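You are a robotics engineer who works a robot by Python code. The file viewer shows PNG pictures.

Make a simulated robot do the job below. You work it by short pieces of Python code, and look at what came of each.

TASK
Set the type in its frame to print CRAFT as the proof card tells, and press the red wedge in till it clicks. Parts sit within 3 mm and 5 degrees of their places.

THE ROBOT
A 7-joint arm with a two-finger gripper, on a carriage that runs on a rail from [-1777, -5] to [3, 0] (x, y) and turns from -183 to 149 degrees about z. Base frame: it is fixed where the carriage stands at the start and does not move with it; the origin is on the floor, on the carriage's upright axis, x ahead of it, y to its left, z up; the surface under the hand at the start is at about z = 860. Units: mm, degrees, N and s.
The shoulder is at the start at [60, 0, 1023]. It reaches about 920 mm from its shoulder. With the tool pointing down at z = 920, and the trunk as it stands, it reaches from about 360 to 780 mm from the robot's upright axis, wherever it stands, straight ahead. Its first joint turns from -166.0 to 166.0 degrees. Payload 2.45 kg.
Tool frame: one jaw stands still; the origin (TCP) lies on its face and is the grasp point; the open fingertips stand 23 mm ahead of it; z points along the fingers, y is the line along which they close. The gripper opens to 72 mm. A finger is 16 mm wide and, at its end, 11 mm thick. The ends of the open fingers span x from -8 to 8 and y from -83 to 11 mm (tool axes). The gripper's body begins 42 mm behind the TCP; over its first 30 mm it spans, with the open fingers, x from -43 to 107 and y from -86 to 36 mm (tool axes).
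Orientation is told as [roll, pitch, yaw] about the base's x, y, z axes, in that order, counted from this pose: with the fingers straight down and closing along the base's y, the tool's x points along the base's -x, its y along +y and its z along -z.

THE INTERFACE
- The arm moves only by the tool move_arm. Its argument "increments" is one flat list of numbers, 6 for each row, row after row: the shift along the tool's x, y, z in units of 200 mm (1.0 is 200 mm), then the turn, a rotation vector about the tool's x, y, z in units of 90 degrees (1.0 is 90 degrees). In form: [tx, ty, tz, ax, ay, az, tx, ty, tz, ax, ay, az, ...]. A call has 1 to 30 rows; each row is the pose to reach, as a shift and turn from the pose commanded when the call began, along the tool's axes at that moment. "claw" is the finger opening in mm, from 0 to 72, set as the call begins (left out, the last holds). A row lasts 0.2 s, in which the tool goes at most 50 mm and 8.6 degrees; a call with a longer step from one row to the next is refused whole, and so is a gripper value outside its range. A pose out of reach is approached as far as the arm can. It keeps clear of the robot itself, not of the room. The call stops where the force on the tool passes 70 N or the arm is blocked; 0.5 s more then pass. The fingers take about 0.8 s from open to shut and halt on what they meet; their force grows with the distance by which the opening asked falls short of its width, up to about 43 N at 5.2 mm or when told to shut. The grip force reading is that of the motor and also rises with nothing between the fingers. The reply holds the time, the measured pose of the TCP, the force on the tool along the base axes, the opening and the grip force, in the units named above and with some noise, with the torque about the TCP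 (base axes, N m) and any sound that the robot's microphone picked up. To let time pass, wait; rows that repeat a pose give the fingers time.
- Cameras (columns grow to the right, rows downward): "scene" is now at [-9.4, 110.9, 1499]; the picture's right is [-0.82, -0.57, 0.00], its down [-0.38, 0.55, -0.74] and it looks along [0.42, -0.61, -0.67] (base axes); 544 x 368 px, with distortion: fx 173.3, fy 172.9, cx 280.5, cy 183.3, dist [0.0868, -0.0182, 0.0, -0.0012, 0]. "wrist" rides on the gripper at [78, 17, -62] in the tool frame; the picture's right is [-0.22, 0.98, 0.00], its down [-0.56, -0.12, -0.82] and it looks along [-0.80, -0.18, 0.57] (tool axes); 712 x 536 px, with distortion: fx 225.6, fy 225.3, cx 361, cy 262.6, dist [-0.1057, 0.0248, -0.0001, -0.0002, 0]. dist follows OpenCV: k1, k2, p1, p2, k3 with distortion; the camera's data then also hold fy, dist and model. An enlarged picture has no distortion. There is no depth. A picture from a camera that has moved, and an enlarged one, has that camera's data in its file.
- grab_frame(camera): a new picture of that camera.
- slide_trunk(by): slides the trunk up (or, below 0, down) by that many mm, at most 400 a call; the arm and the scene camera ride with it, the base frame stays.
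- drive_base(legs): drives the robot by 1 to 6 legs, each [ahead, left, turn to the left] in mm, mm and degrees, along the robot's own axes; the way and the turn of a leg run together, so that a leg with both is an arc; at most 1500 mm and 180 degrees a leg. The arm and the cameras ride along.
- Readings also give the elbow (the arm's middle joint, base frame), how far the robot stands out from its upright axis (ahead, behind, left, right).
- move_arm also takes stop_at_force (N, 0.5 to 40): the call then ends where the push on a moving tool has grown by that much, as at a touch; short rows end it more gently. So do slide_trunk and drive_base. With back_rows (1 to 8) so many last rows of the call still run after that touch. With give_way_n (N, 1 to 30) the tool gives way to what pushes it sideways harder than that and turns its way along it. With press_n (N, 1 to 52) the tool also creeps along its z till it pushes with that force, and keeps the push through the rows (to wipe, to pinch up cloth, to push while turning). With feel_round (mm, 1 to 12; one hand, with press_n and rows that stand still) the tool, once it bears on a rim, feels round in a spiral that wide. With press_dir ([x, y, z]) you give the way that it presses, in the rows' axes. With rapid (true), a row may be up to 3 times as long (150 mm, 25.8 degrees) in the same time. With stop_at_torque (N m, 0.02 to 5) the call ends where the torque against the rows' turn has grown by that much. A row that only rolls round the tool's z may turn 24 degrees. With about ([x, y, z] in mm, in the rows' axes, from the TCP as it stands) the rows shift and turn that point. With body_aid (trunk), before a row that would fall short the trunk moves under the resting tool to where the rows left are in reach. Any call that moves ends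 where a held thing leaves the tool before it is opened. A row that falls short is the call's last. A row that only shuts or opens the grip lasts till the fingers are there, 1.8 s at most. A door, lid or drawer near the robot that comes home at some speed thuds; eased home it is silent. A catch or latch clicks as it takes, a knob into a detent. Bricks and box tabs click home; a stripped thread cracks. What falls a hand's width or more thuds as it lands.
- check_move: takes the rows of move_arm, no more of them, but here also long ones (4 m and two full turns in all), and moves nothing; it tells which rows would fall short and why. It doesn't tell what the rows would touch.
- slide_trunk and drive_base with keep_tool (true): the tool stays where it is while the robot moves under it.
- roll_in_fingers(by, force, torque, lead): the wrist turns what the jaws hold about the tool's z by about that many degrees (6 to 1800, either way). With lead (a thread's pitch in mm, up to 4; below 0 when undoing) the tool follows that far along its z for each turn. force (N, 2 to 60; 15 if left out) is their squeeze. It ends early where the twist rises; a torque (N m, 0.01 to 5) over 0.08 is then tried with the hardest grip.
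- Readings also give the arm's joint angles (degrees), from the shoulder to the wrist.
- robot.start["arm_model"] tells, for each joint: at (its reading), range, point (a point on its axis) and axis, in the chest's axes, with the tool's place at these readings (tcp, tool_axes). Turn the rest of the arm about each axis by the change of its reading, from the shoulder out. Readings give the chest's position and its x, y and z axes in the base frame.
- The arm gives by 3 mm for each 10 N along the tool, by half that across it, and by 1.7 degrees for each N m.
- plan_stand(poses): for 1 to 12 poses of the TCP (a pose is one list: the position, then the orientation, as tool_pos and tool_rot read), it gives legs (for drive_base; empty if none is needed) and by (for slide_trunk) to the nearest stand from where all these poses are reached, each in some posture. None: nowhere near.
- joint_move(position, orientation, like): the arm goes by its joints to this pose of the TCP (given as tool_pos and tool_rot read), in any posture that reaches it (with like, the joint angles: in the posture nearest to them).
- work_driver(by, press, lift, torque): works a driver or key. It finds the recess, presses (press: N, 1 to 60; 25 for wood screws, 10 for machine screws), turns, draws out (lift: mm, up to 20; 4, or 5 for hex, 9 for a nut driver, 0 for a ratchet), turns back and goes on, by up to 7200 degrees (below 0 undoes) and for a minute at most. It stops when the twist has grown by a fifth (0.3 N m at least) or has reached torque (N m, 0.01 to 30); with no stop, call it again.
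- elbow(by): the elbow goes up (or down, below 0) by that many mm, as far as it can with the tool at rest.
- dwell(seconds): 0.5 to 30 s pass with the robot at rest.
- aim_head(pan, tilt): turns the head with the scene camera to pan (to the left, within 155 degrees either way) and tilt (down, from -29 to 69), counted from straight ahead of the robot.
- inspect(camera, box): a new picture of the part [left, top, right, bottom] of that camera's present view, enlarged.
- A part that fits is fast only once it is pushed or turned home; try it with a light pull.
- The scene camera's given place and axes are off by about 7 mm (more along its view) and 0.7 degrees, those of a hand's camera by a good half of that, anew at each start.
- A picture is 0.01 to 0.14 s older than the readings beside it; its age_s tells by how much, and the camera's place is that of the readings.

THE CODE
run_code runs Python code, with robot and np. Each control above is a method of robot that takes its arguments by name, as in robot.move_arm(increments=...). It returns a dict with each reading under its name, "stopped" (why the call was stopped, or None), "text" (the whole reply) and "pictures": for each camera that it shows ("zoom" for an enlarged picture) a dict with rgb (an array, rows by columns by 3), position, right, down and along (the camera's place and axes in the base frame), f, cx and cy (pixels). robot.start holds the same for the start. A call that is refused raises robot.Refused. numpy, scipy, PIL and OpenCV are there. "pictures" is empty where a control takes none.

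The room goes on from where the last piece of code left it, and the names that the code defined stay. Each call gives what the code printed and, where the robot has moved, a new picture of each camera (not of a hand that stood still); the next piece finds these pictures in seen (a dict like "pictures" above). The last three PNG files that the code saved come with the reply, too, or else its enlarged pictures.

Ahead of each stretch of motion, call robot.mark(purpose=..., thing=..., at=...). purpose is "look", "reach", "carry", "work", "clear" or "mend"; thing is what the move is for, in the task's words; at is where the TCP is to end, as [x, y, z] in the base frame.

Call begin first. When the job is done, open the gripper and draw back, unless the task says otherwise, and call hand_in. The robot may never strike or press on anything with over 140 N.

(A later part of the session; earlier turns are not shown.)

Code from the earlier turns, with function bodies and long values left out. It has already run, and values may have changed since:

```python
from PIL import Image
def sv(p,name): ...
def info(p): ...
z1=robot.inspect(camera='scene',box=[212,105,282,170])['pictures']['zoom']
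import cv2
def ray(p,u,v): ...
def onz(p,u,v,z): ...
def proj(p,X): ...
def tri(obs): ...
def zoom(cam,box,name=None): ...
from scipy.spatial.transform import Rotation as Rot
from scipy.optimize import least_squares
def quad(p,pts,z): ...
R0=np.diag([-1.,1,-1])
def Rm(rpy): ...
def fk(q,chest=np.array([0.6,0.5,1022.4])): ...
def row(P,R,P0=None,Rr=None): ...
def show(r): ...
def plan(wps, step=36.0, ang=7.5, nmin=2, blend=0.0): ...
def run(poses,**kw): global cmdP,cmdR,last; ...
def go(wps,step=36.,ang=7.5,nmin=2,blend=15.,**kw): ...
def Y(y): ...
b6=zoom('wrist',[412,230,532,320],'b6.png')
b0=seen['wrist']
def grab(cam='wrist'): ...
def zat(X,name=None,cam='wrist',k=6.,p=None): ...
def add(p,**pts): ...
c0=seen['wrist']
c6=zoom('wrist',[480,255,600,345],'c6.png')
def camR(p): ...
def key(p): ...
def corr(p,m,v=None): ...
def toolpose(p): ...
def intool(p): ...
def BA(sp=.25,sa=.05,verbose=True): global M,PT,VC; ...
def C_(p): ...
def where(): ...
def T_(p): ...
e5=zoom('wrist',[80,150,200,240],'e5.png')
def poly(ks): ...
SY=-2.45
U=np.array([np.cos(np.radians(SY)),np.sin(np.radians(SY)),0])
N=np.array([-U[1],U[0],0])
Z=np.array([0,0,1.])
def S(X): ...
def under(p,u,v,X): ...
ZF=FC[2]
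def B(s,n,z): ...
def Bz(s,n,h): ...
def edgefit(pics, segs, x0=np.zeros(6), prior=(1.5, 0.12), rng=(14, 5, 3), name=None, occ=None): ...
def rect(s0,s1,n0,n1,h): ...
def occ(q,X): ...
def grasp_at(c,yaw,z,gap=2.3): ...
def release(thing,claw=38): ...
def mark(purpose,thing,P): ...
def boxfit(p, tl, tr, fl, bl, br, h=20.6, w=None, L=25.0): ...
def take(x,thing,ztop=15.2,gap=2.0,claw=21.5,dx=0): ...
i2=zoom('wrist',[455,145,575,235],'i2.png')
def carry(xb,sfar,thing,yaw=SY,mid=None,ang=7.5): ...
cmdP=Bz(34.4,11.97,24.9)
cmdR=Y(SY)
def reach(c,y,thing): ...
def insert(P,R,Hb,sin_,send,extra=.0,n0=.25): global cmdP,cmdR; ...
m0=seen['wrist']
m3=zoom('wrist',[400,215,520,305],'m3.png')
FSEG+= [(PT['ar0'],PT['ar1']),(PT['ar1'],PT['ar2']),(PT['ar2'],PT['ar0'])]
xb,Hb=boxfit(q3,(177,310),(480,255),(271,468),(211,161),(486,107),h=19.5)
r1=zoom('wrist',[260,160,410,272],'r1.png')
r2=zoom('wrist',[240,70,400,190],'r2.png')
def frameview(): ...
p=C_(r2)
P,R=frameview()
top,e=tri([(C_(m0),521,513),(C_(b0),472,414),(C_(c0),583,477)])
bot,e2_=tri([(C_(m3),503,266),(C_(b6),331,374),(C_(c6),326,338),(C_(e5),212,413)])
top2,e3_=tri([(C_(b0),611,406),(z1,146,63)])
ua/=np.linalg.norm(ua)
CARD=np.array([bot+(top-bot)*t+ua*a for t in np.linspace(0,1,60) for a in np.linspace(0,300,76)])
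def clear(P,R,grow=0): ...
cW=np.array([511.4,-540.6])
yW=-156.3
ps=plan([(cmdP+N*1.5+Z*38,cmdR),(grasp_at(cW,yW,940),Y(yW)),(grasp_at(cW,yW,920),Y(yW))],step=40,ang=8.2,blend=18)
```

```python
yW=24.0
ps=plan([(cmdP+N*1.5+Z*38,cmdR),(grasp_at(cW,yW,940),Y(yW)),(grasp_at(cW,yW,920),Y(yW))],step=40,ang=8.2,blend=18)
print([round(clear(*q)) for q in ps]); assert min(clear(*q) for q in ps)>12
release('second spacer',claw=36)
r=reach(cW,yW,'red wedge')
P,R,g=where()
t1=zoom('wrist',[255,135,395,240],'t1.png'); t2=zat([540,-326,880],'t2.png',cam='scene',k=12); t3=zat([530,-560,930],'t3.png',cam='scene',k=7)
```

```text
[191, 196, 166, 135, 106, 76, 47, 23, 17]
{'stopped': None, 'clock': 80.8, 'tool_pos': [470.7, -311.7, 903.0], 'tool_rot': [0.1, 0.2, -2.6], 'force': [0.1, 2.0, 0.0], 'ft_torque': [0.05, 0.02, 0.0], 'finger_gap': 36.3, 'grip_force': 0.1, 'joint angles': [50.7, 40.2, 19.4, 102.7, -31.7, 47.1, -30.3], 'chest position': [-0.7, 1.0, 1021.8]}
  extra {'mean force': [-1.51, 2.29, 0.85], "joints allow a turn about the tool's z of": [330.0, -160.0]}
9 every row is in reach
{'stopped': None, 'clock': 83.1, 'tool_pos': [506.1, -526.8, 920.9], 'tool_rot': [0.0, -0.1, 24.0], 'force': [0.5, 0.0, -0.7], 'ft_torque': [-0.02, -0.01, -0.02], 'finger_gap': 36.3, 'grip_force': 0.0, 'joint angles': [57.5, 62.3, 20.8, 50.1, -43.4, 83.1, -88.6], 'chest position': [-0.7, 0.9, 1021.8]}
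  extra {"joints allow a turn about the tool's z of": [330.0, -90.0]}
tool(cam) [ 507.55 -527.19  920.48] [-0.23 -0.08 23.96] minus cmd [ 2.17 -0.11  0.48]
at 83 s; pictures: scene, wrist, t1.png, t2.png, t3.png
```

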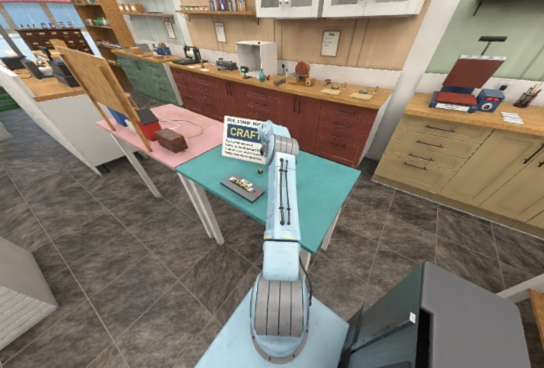

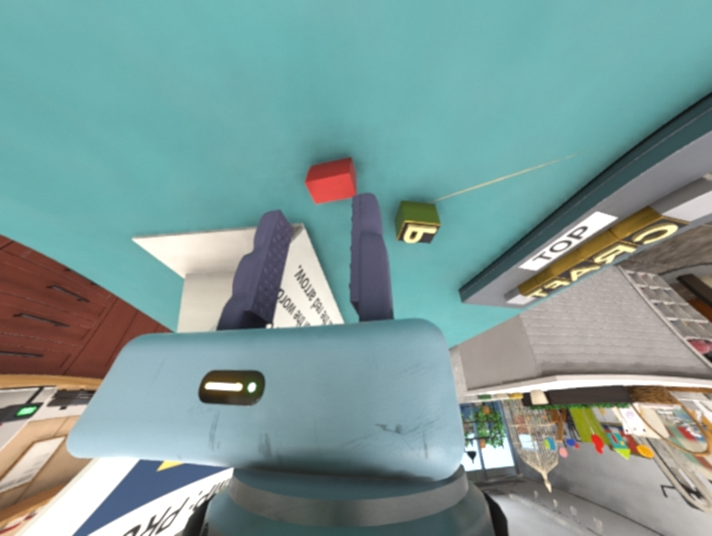

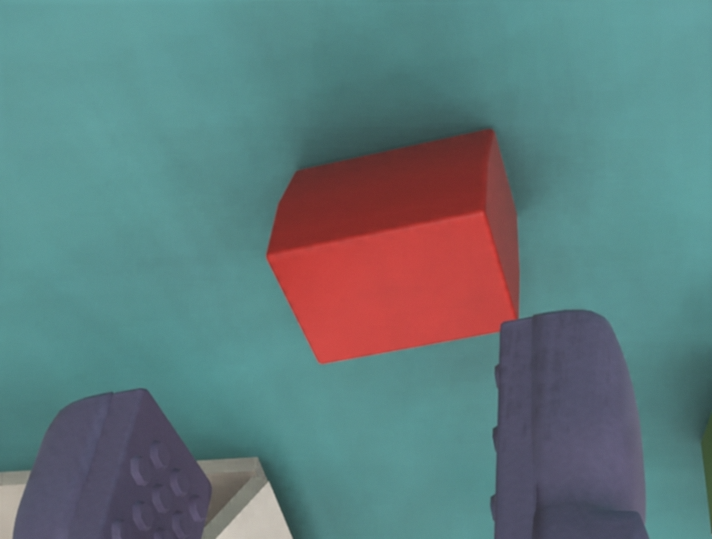

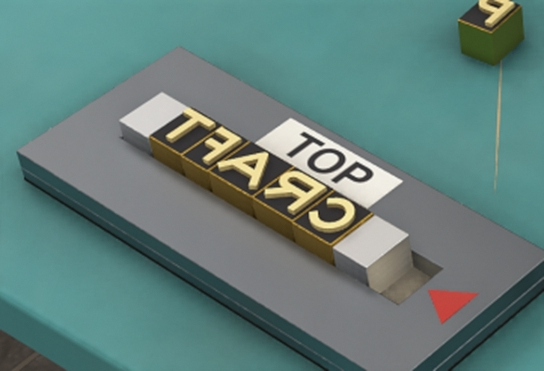

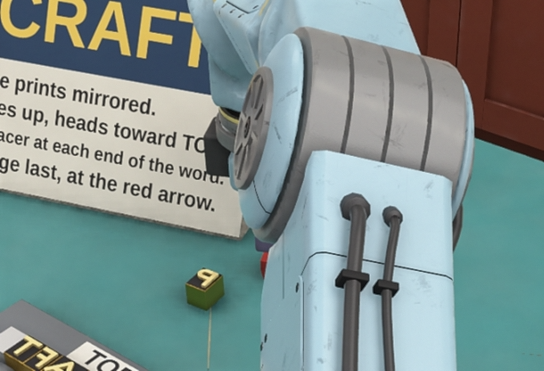

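```python
def wedgefit(p,tl,tr,fl,bl,br,h=19.5,L=25.0):
    q=T_(p)
    def pts(x):
        Rr=Rot.from_euler('xyz',[x[6],x[7],x[3]],degrees=True).as_matrix()
        return [x[:3]+Rr@np.array(v) for v in ((0,-L,0),(0,0,0),(-x[4],-L,0),(-2,-L,x[5]),(-2,0,x[5]),(2-x[4],-L,x[5]),(2-x[4],0,x[5]))]
    def f(x): return np.r_[np.concatenate([proj(q,X)-a for X,a in zip(pts(x),(tl,tr,fl,bl,br)) if a is not None]),(x[5]-h)/.3,(x[4]-16)/1,x[6]/.5,x[7]/.5]
    s=least_squares(f,[10,0,20,0,16,h,0,0]); x=s.x
    print('near x,y,top z',x[:3],'yaw',x[3].round(2),'w,h',x[4:6],'tilt',x[6:],'centre x',(x[0]-x[4]/2).round(2),'res',np.abs(s.fun).max().round(1))
    return x,pts(x)
x,_=wedgefit(t1,(266,257),(485,210),(320,364),(296,171),(493,127))
cc=onz(C_(t1),259,457,862); print('card corner',cc,'clearance',clear(P-Z*25,R)); assert np.linalg.norm(cc[:2]-[562.6,-559])<5
r=take(x,'red wedge',ztop=15.8,claw=19,gap=1.8)
t4=zoom('wrist',[270,160,390,250],'t4.png')
```

```text
near x,y,top z [ 8.4  -1.08 40.64] yaw -0.4 w,h [15.5  19.61] tilt [ 0.04 -0.  ] centre x 0.65 res 0.5
card corner [ 561.82 -558.4   862.  ] clearance 4.534494525970254
grasp [ 504.55 -526.6   895.16]
{'stopped': None, 'clock': 84.1, 'tool_pos': [504.1, -527.1, 896.4], 'tool_rot': [-0.2, 0.0, 24.6], 'force': [0.3, 0.6, -0.4], 'ft_torque': [-0.03, -0.01, -0.03], 'finger_gap': 36.3, 'grip_force': 0.0, 'joint angles': [57.8, 63.8, 20.8, 51.6, -42.8, 79.7, -87.3], 'chest position': [-0.6, 0.9, 1021.8]}
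  extra {"joints allow a turn about the tool's z of": [310.0, -90.0]}
{'stopped': None, 'clock': 85.3, 'tool_pos': [504.1, -527.1, 896.5], 'tool_rot': [-0.2, 0.0, 24.6], 'force': [0.1, 0.1, 0.1], 'ft_torque': [0.0, -0.02, -0.02], 'finger_gap': 24.0, 'grip_force': 41.5, 'joint angles': [57.8, 63.8, 20.8, 51.6, -42.8, 79.6, -87.3], 'chest position': [-0.6, 0.9, 1021.8]}
  extra {'mean force': [0.26, 0.07, 0.27], "joints allow a turn about the tool's z of": [310.0, -90.0]}
at 85 s; pictures: scene, wrist, t4.png
```

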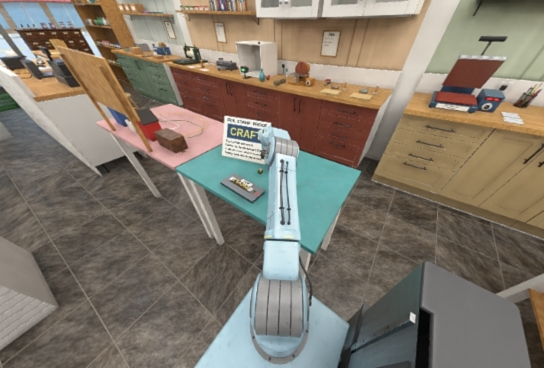

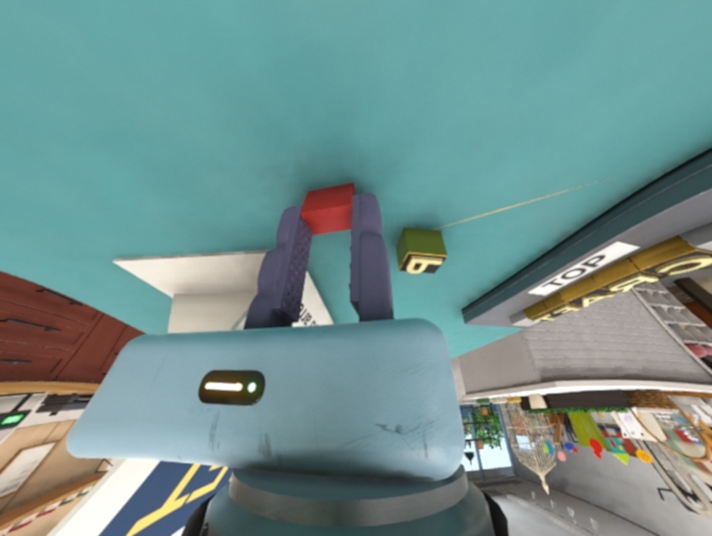

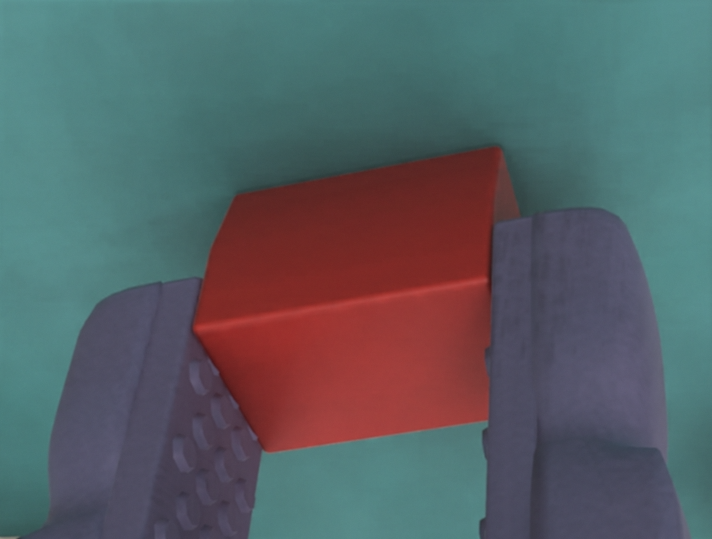

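```python
xb,Hb=wedgefit(t4,(193,329),(489,277),(266,453),(236,194),(501,146))
print('card corner',onz(C_(seen['wrist']),112,260,862))
sW=-76.3+(xb[0]-xb[4]/2); nW=12.5-xb[1]; zb=xb[2]+xb[5]
mark('carry','red wedge',B(sW,nW,ZF-9.8+zb))
ps=plan([(cmdP+Z*45,cmdR),(B(sW-2,nW,942),Y(SY)),(B(sW-.8,nW,ZF+4+zb),Y(SY))],blend=18,step=40)
print([round(clear(*q)) for q in ps])
r=run(ps)
P,R=frameview(); print([S(P+R@h) for h in Hb])
u1=zoom('wrist',[260,140,410,252],'u1.png')
```

```text
near x,y,top z [ 7.67  0.52 16.15] yaw 0.23 w,h [15.6  19.61] tilt [-0.35 -0.13] centre x -0.13 res 0.9
card corner [ 606.87 -712.15  862.  ]
[12, 30, 63, 94, 126, 158, 192, 206, 200]
{'stopped': None, 'clock': 87.6, 'tool_pos': [449.6, -309.9, 918.3], 'tool_rot': [0.0, -0.1, -2.6], 'force': [-0.6, -0.8, -0.1], 'ft_torque': [-0.02, 0.01, -0.02], 'finger_gap': 24.0, 'grip_force': 41.8, 'joint angles': [53.3, 37.1, 20.7, 106.0, -31.3, 46.9, -31.4], 'chest position': [-0.6, 1.1, 1022.4]}
  extra {"joints allow a turn about the tool's z of": [340.0, -160.0]}
fit [-0.27  0.57  1.2   0.01  0.   -0.09] n 168 med 0.6 {0: (14, -1.9), 2: (62, -0.0), 3: (31, -0.2), 8: (19, -0.8), 9: (22, -0.1), 10: (20, 0.6)}
tool in slot axes [-76.09  12.14  41.01] cmd [-77.23  11.98  39.77] [ 0.   -0.05 -2.61]
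[array([-83.91, -12.32,  24.69]), array([-83.74,  12.68,  24.85]), array([-68.31, -12.42,  24.74]), array([-81.85, -12.21,   5.09]), array([-81.68,  12.79,   5.24]), array([-70.25, -12.29,   5.13]), array([-70.08,  12.71,   5.28])]
at 88 s; pictures: scene, wrist, u1.png
```

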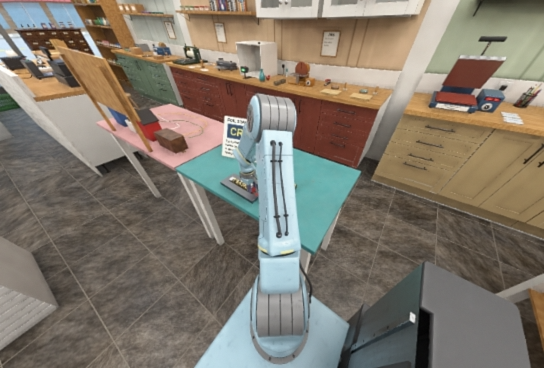

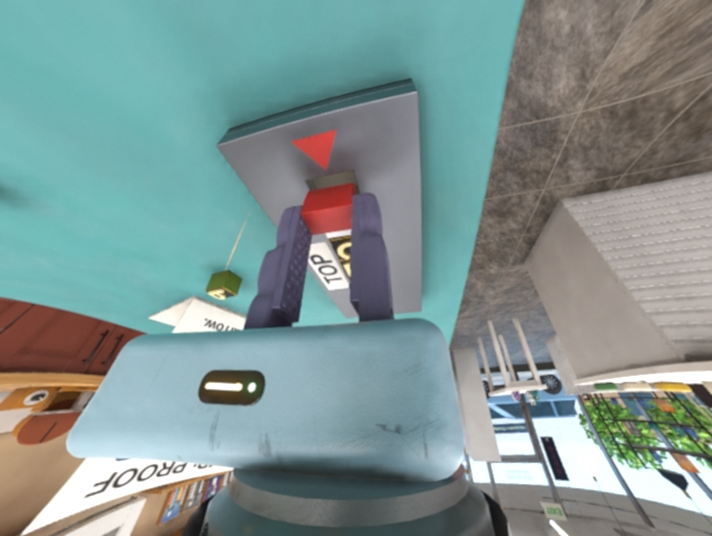

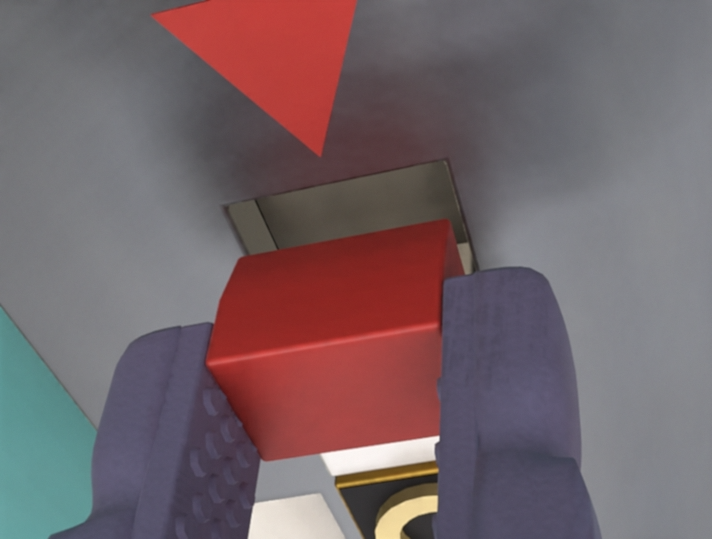

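```python
p=C_(u1); print('end',S(onz(p,227,205,ZF-.3)),S(onz(p,445,160,ZF-.3)),'spacer foot',S(onz(p,463,243,ZF-9.8)))
W0=cmdP+U*0.2-N*0.15; WR=cmdR
mark('work','red wedge',W0-Z*15)
r=run([(W0-Z*d,WR) for d in (3,7,10,12,14,16,18,20,22,24)],stop_at_force=25)
print(r['text'])
P,R=frameview(); print([S(P+R@h) for h in Hb])
u2=zoom('wrist',[260,140,410,252],'u2.png'); u3=zat([470,-322,885],'u3.png',cam='scene',k=12)
```

```text
end [-85.24 -13.06  -0.3 ] [-85.18  13.07  -0.3 ] spacer foot [-67.15  10.74  -9.8 ]
{'stopped': "stopped in row 7: the force on the tool changed by as much as was asked; the commanded pose now lies on the row's line, as far along as the tool got", 'clock': 89.6, 'tool_pos': [451.3, -311.6, 912.7], 'tool_rot': [-0.8, 0.1, -2.6], 'force': [-0.4, 0.5, 1.2], 'ft_torque': [-0.08, -0.01, 0.04], 'finger_gap': 24.0, 'grip_force': 42.0, 'joint angles': [52.3, 37.4, 19.6, 106.4, -31.8, 45.5, -30.1], 'chest position': [-0.7, 1.0, 1022.2]}
  extra {"joints allow a turn about the tool's z of": [340.0, -160.0], 'stopped in row 7': "the force on the tool changed by as much as was asked; the commanded pose now lies on the row's line, as far along as the tool got"}
clock: 89.6
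tool_pos: [451.3, -311.6, 912.7]
tool_rot: [-0.8, 0.1, -2.6]
force: [-0.4, 0.5, 1.2]
ft_torque: [-0.08, -0.01, 0.04]
finger_gap: 24.0
grip_force: 42.0
joint angles: [52.3, 37.4, 19.6, 106.4, -31.8, 45.5, -30.1]
elbow: [235.7, -210.7, 1322.8]
joints allow a turn about the tool's z of: [340.0, -160.0]
trunk travel left (down, up): [-505.0, 85.0]
robot x, y, heading: [-1.1, -2.0, -0.1]
stands out: [513.0, 1988.0, 218.0, 389.0]
chest position: [-0.7, 1.0, 1022.2]
chest axes: [[1.0, -0.0001, 0.0001], [0.0001, 1.0, -0.0001], [-0.0001, 0.0001, 1.0]]
head pan, tilt: [-55.5, 42.3]
stopped in row 7: the force on the tool changed by as much as was asked; the commanded pose now lies on the row's line, as far along as the tool got
fit [-0.81 -0.31  0.6   0.01  0.   -0.1 ] n 181 med 1.05 {0: (14, -3.1), 2: (58, 0.3), 3: (49, 3.0), 8: (17, -0.6), 9: (23, -0.9), 10: (20, 0.5)}
tool in slot axes [-75.97  11.65  35.78] cmd [-75.39  11.    35.13] [-0.82  0.01 -2.78]
[array([-83.89, -13.01,  19.83]), array([-83.65,  11.99,  19.62]), array([-68.29, -13.16,  19.86]), array([-81.85, -13.19,   0.22]), array([-81.6 ,  11.81,   0.02]), array([-70.25, -13.3 ,   0.25]), array([-70.01,  11.69,   0.04])]
at 90 s; pictures: scene, wrist, u2.png, u3.png
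```

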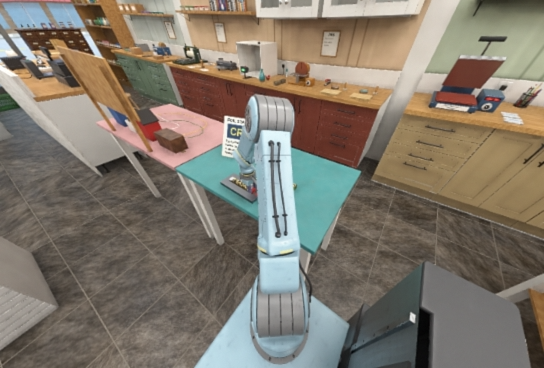

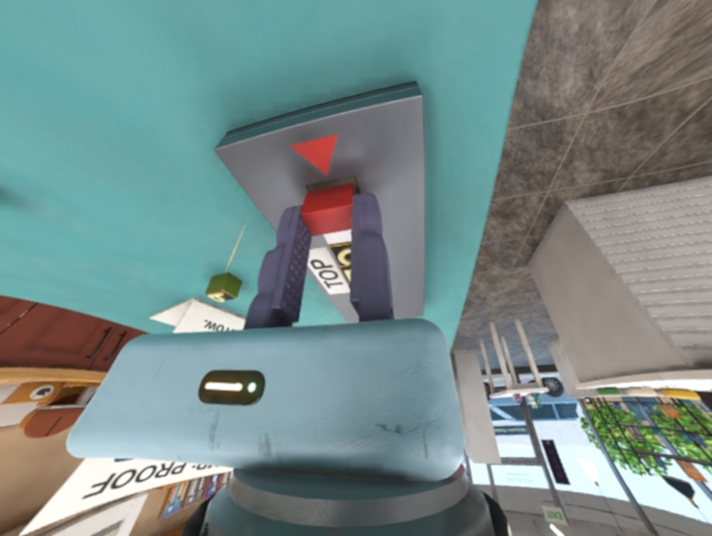

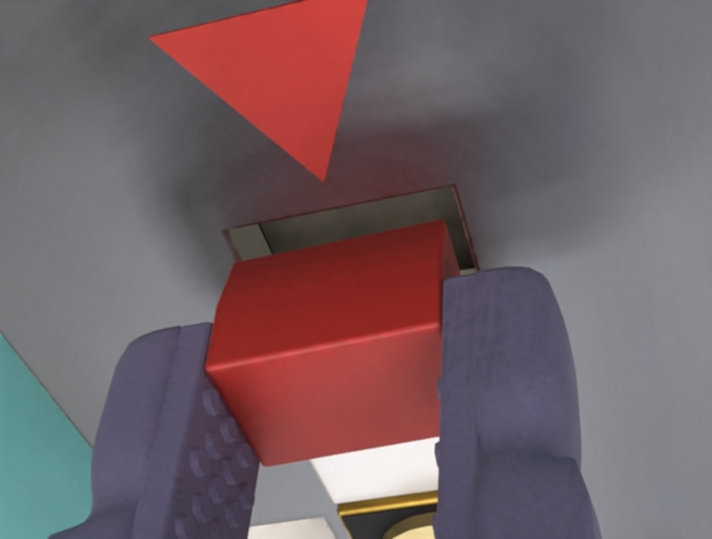

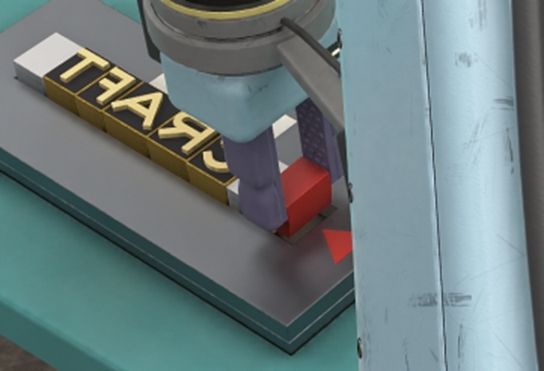

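```python
u4=zoom('wrist',[270,160,390,250],'u4.png')
p=C_(u2); print('end',S(onz(p,227,231,ZF-.3)),S(onz(p,454,186,ZF-.3)),'foot',S(onz(p,235,262,ZF)),S(onz(p,445,221,ZF)),'side',S(onz(p,478,267,ZF-.3)),S(onz(p,241,260,ZF-.3)))
xb2,Hb2=wedgefit(u2,(206,366),(439,321),(265,466),(235,262),(445,221)); print([S(P+R@h) for h in Hb2])
xb1,Hb1=wedgefit(u1,(207,362),(441,321),(264,461),(238,259),(450,220))
u5=zat([540,-326,880],'u5.png',cam='scene',k=12)
```

```text
end [-85.11 -13.38  -0.3 ] [-85.13  13.2   -0.3 ] foot [-81.16 -14.12   0.  ] [-81.27  11.2    0.  ] side [-74.17  13.34  -0.3 ] [-81.06 -13.46  -0.3 ]
near x,y,top z [ 7.31  0.25 16.72] yaw 0.04 w,h [16.04 19.24] tilt [ 0.74 -0.09] centre x -0.71 res 1.5
[array([-83.45, -13.28,  19.74]), array([-83.29,  11.71,  19.06]), array([-67.41, -13.38,  19.76]), array([-81.42, -13.82,   0.51]), array([-81.26,  11.17,  -0.17]), array([-69.38, -13.89,   0.53]), array([-69.22,  11.1 ,  -0.15])]
near x,y,top z [ 7.56  0.59 16.42] yaw 0.46 w,h [15.62 19.21] tilt [ 0.06 -0.2 ] centre x -0.25 res 1.0
at 90 s; pictures: u4.png, u5.png
```

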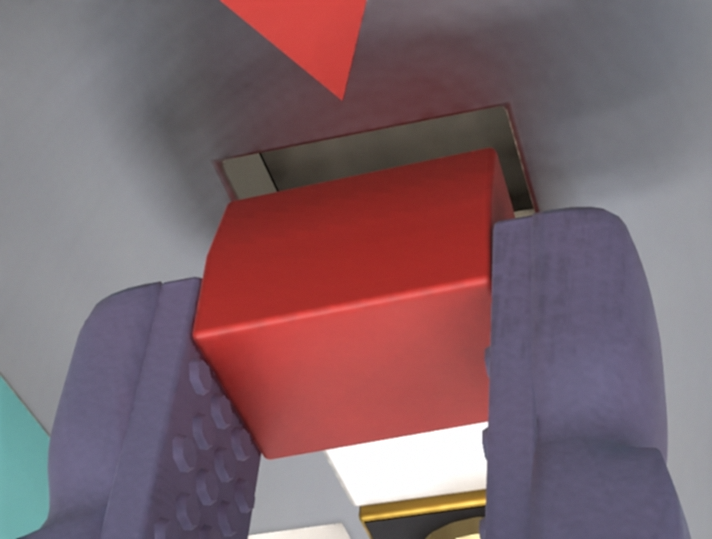

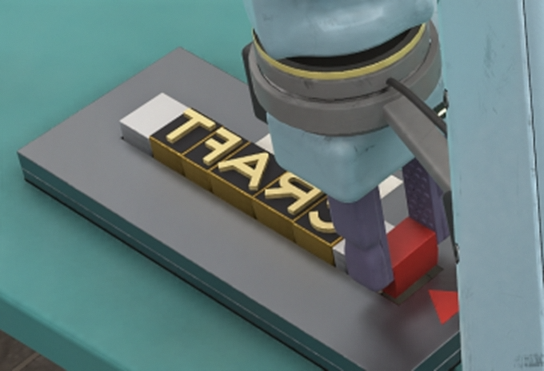

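```python
mark('mend','red wedge',cmdP+N*.8+Z*1.2)
Rn=Rot.from_rotvec(U*0.9,degrees=True).as_matrix()@cmdR
r=run([(cmdP+N*.3+Z*1.2-U*.2,Rot.from_rotvec(U*0.5,degrees=True).as_matrix()@cmdR),(cmdP+N*.8+Z*1.2-U*.5,Rn)])
P,R=frameview(); print([S(P+R@h) for h in Hb2])
v1=zoom('wrist',[270,160,390,250],'v1.png')
```

```text
{'stopped': None, 'clock': 90.2, 'tool_pos': [448.9, -309.2, 912.9], 'tool_rot': [1.0, 0.1, -2.5], 'force': [1.0, 0.7, -0.4], 'ft_torque': [0.01, 0.02, -0.01], 'finger_gap': 24.0, 'grip_force': 41.4, 'joint angles': [53.6, 37.8, 20.8, 106.0, -30.7, 46.8, -32.1], 'chest position': [-0.7, 0.7, 1022.4]}
  extra {"joints allow a turn about the tool's z of": [340.0, -160.0]}
fit [-0.44  0.34 -0.04  0.01  0.   -0.  ] n 181 med 0.78 {0: (14, -2.9), 2: (58, 0.2), 3: (51, 3.5), 8: (17, -0.8), 9: (24, -0.8), 10: (17, 0.6)}
tool in slot axes [-77.18  12.3   35.91] cmd [-75.89  11.8   36.33] [ 0.88  0.09 -2.62]
[array([-84.61, -12.17,  19.15]), array([-84.52,  12.83,  19.21]), array([-68.57, -12.22,  19.15]), array([-82.61, -12.13,  -0.09]), array([-82.52,  12.87,  -0.03]), array([-70.57, -12.17,  -0.09]), array([-70.48,  12.83,  -0.03])]
at 90 s; pictures: scene, wrist, v1.png
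```

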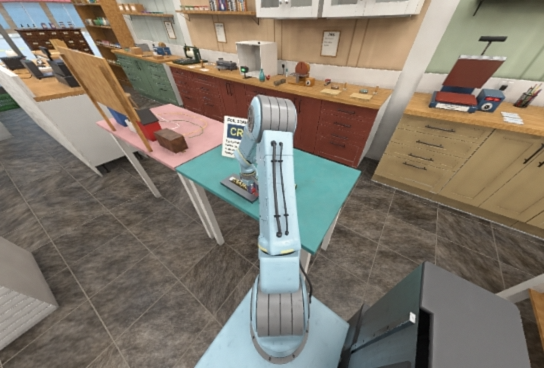

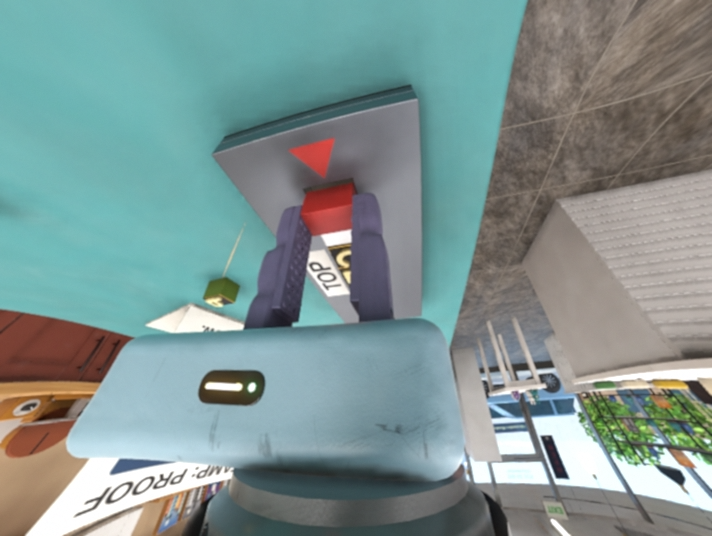

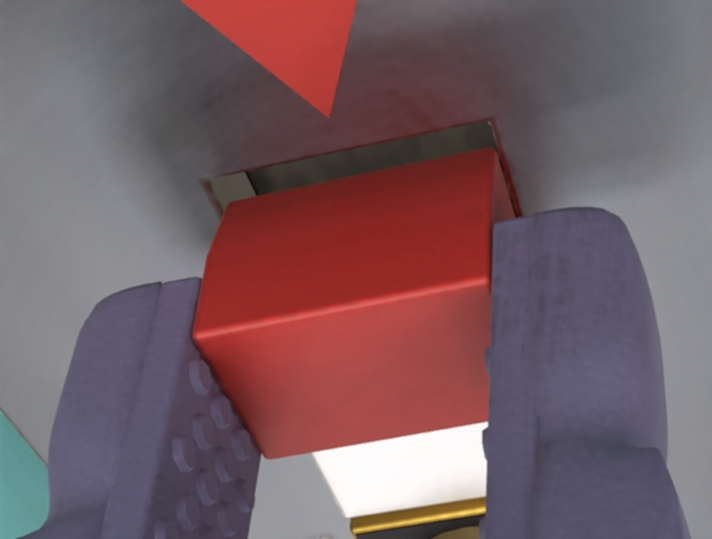

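```python
W0=cmdP+U*0.2; WR=cmdR
mark('work','red wedge',W0-Z*10)
r=run([(W0-Z*d,WR) for d in (2,4,6,8,10,12)],stop_at_force=7)
print([l for l in r['text'].split('\n') if 'sound' in l or 'click' in l or 'hear' in l])
P,R=frameview(); print([S(P+R@h) for h in Hb2])
v2=zoom('wrist',[270,160,390,250],'v2.png')
```

```text
{'stopped': "stopped in row 6: the force on the tool changed by as much as was asked; the commanded pose now lies on the row's line, as far along as the tool got", 'clock': 92.3, 'tool_pos': [447.6, -310.4, 904.8], 'tool_rot': [1.1, 0.1, -2.5], 'force': [-1.4, -1.5, 0.6], 'ft_torque': [0.09, 0.02, 0.07], 'finger_gap': 24.0, 'grip_force': 41.5, 'joint angles': [53.4, 38.7, 20.4, 106.2, -30.7, 45.5, -31.6], 'chest position': [-0.8, 0.8, 1022.4]}
  extra {"joints allow a turn about the tool's z of": [340.0, -160.0], 'heard': 'snap', 'stopped in row 6': "the force on the tool changed by as much as was asked; the commanded pose now lies on the row's line, as far along as the tool got"}
['heard: snap']
fit [-0.69  0.33 -0.28  0.01  0.   -0.01] n 149 med 0.56 {0: (13, -0.6), 2: (51, 0.1), 3: (51, 0.4), 8: (10, -0.2), 9: (17, -3.5), 10: (7, 3.3)}
tool in slot axes [-77.78  11.93  26.4 ] cmd [-79.14  12.04  27.23] [ 1.13  0.09 -2.56]
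[array([-85.18, -12.47,   9.53]), array([-85.12,  12.52,   9.7 ]), array([-69.14, -12.52,   9.53]), array([-83.18, -12.35,  -9.71]), array([-83.12,  12.65,  -9.54]), array([-71.14, -12.38,  -9.71]), array([-71.08,  12.62,  -9.54])]
at 92 s; pictures: scene, wrist, v2.png
```

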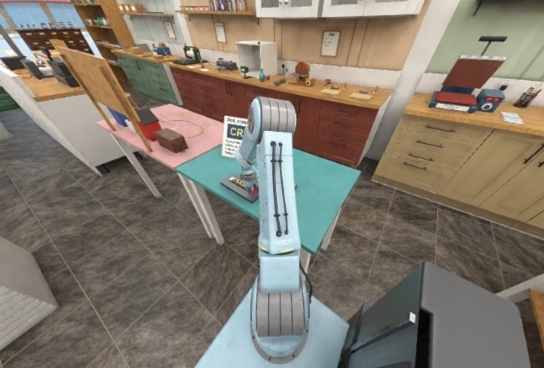

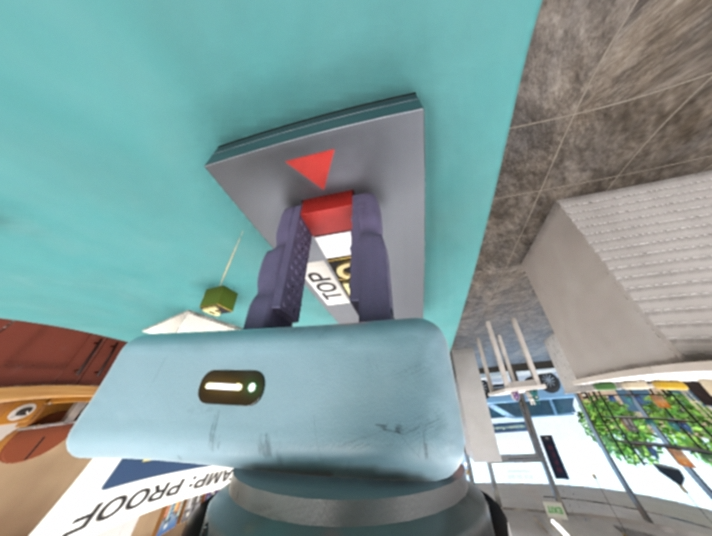

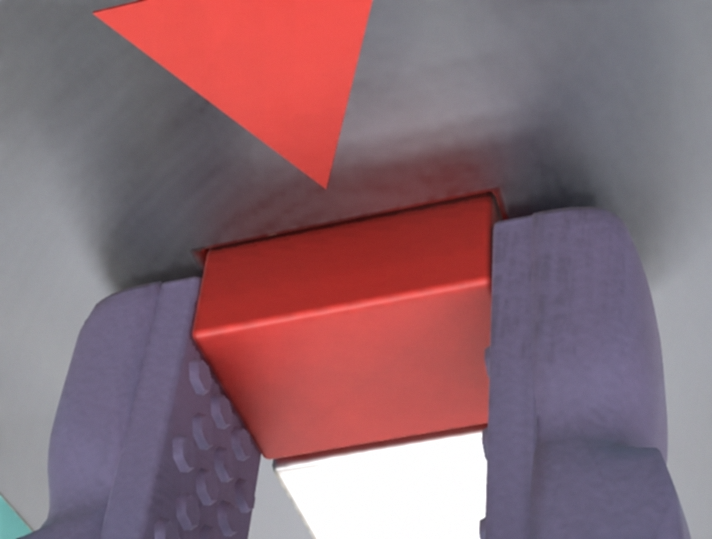

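```python
W1=cmdP.copy(); WR=cmdR
mark('work','red wedge',W1)
r=run([(W1+Z*d,WR) for d in (.7,1.4,1.4,1.4,1.4)],stop_at_force=4)
P,R=frameview(); print([S(P+R@h) for h in Hb2])
v3=zoom('wrist',[270,160,390,250],'v3.png')
```

```text
{'stopped': None, 'clock': 93.4, 'tool_pos': [447.7, -310.4, 904.8], 'tool_rot': [1.0, 0.0, -2.3], 'force': [-2.1, -2.0, -2.0], 'ft_torque': [0.07, 0.07, 0.08], 'finger_gap': 24.0, 'grip_force': 41.4, 'joint angles': [53.4, 38.7, 20.3, 106.2, -30.8, 45.6, -31.6], 'chest position': [-0.7, 0.7, 1022.4]}
  extra {'mean force': [-1.88, -2.05, -2.26], "joints allow a turn about the tool's z of": [340.0, -160.0]}
fit [-0.69  0.32 -0.29  0.01  0.   -0.  ] n 152 med 0.6 {0: (13, -0.7), 2: (51, 0.2), 3: (51, 0.5), 8: (10, -0.3), 9: (19, -3.5), 10: (8, 3.4)}
tool in slot axes [-77.76  11.94  26.39] cmd [-79.14  12.04  28.63] [ 1.05  0.19 -2.48]
[array([-85.16, -12.5 ,   9.56]), array([-85.12,  12.5 ,   9.7 ]), array([-69.11, -12.52,   9.54]), array([-83.19, -12.4 ,  -9.68]), array([-83.16,  12.6 ,  -9.55]), array([-71.15, -12.41,  -9.7 ]), array([-71.11,  12.59,  -9.57])]
at 93 s; pictures: scene, wrist, v3.png
```

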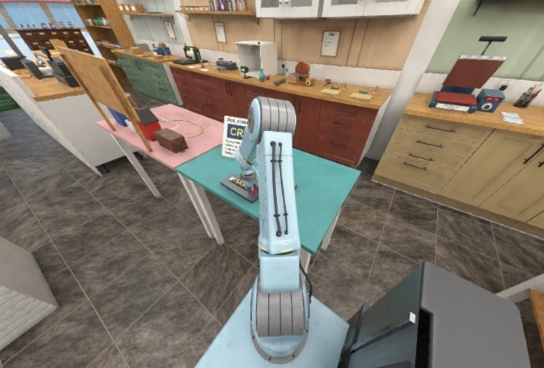

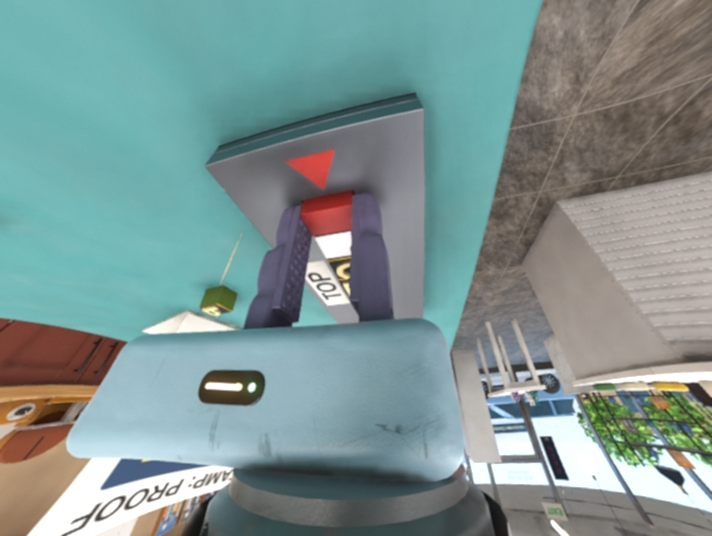

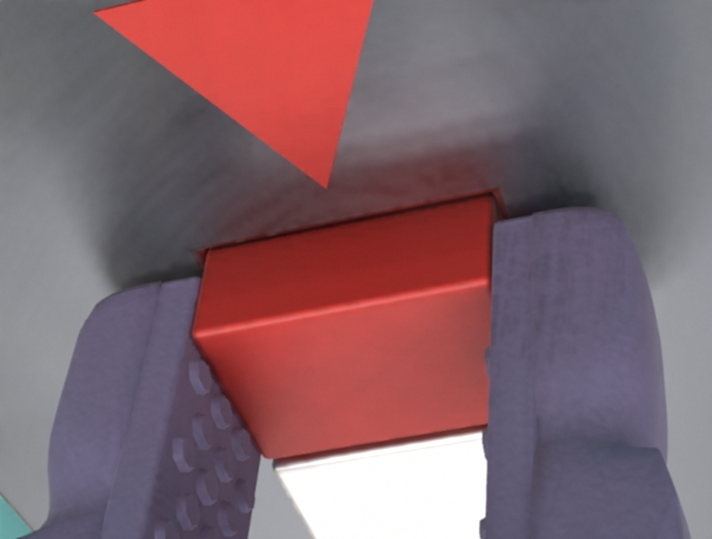

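```python
release('red wedge',claw=40)
E=B(-110,72,1000); mark('clear','red wedge',E)
r=go([(cmdP+N*2.5+Z*45,cmdR),(E,Y(SY))],blend=20,step=36,claw=72)
x1=zoom('wrist',[235,120,435,270],'x1.png'); x2=zat([526,-326,880],'x2.png',cam='scene',k=11); x3=zoom('scene',[170,105,380,247],'x3.png')
```

```text
{'stopped': None, 'clock': 94.0, 'tool_pos': [449.7, -310.3, 905.1], 'tool_rot': [1.0, 0.3, -2.6], 'force': [0.8, -0.4, 0.1], 'ft_torque': [0.02, 0.01, 0.0], 'finger_gap': 39.9, 'grip_force': 0.1, 'joint angles': [53.3, 38.7, 20.4, 106.0, -30.8, 45.8, -31.7], 'chest position': [-1.0, 0.2, 1022.4]}
  extra {'mean force': [-1.0, -0.58, -0.6], "joints allow a turn about the tool's z of": [340.0, -160.0]}
{'stopped': None, 'clock': 95.7, 'tool_pos': [421.5, -248.4, 998.4], 'tool_rot': [-0.1, -0.1, -2.6], 'force': [-0.3, 0.0, -0.5], 'ft_torque': [-0.01, -0.01, -0.03], 'finger_gap': 71.8, 'grip_force': 0.1, 'joint angles': [53.3, 23.1, 23.9, 114.3, -27.0, 52.6, -33.2], 'chest position': [-0.9, 0.2, 1022.3]}
  extra {"joints allow a turn about the tool's z of": [350.0, -160.0]}
at 96 s; pictures: scene, wrist, x1.png, x2.png, x3.png
```

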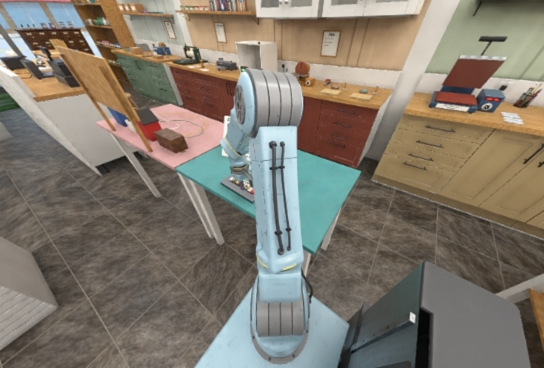

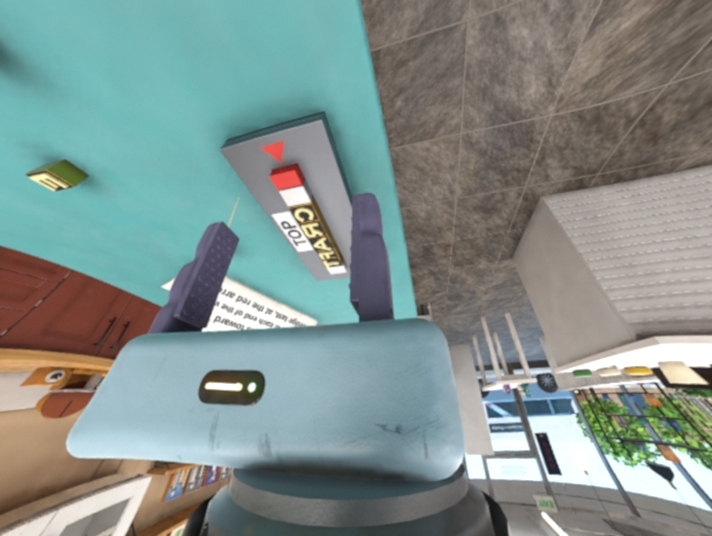

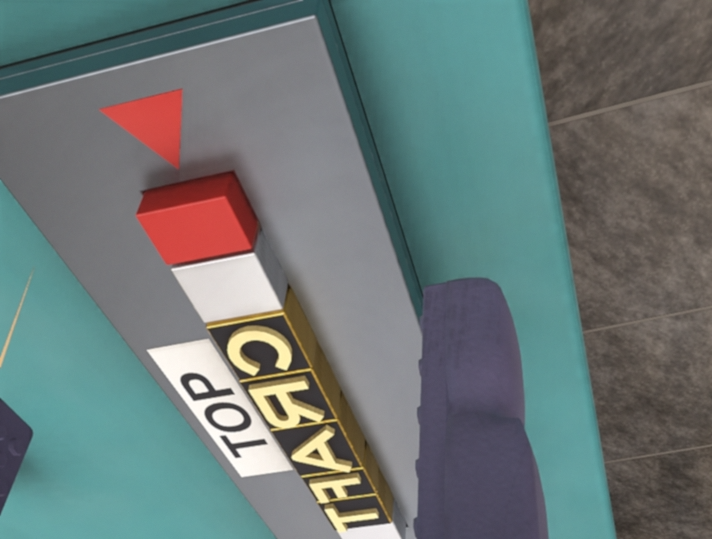

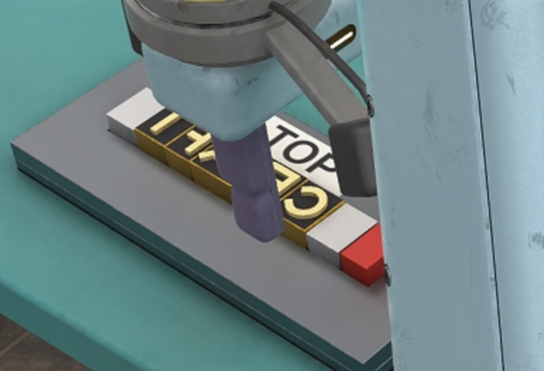

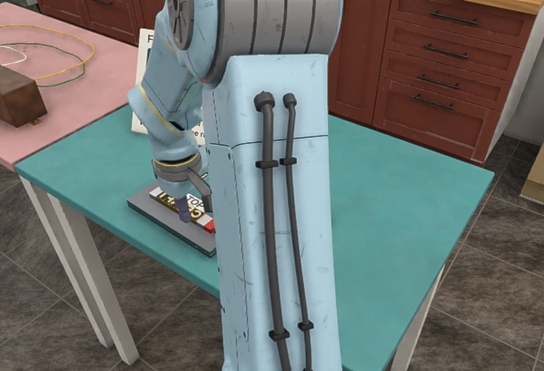

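```python
x4=zoom('wrist',[200,130,420,295]); p=C_(x4)
src=np.float32([proj(p,Bz(s,n,10.5)) for s,n in ((100,-40),(-100,-40),(-100,30),(100,30))])
im=cv2.warpPerspective(x4['rgb'].astype('uint8'),cv2.getPerspectiveTransform(src,np.float32([[0,0],[1000,0],[1000,350],[0,350]])),(1000,350),flags=cv2.INTER_CUBIC)
Image.fromarray(np.vstack([im,im[:,::-1]])).save('proof.png')
p=C_(x1); print('wedge',quad(p,[(137,213),(223,194),(254,249),(167,264)],ZF+9.7),'spacer',quad(p,[(172,268),(254,252),(284,310),(205,323)],ZF+9.7),'frame corner',S(onz(p,315,15,ZF)))
```

```text
wedge (array([ 450.6, -324.3,  887.3]), [(24.2, 87.8), (16.8, -0.1), (25.5, -94.1), (16.0, 175.3)]) spacer (array([ 470.1, -325.1,  887.3]), [(24.4, 87.3), (20.5, -2.3), (25.0, -93.6), (20.0, 176.1)]) frame corner [-113.65   45.41    0.  ]
at 96 s; pictures: proof.png
```

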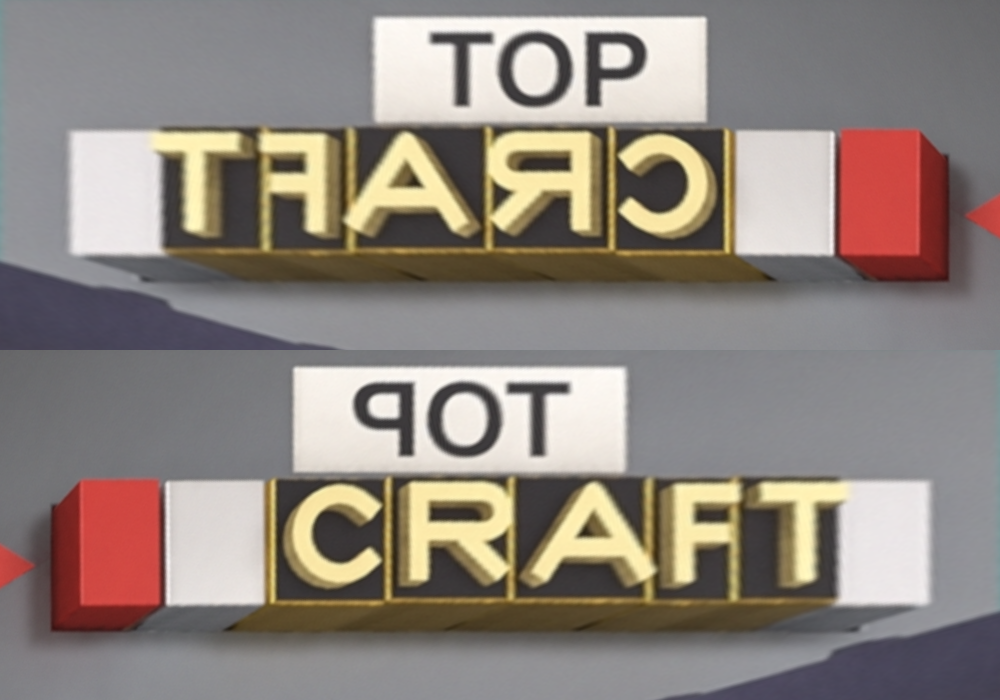

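Request:
hand_in()

```text
Handed in.
```

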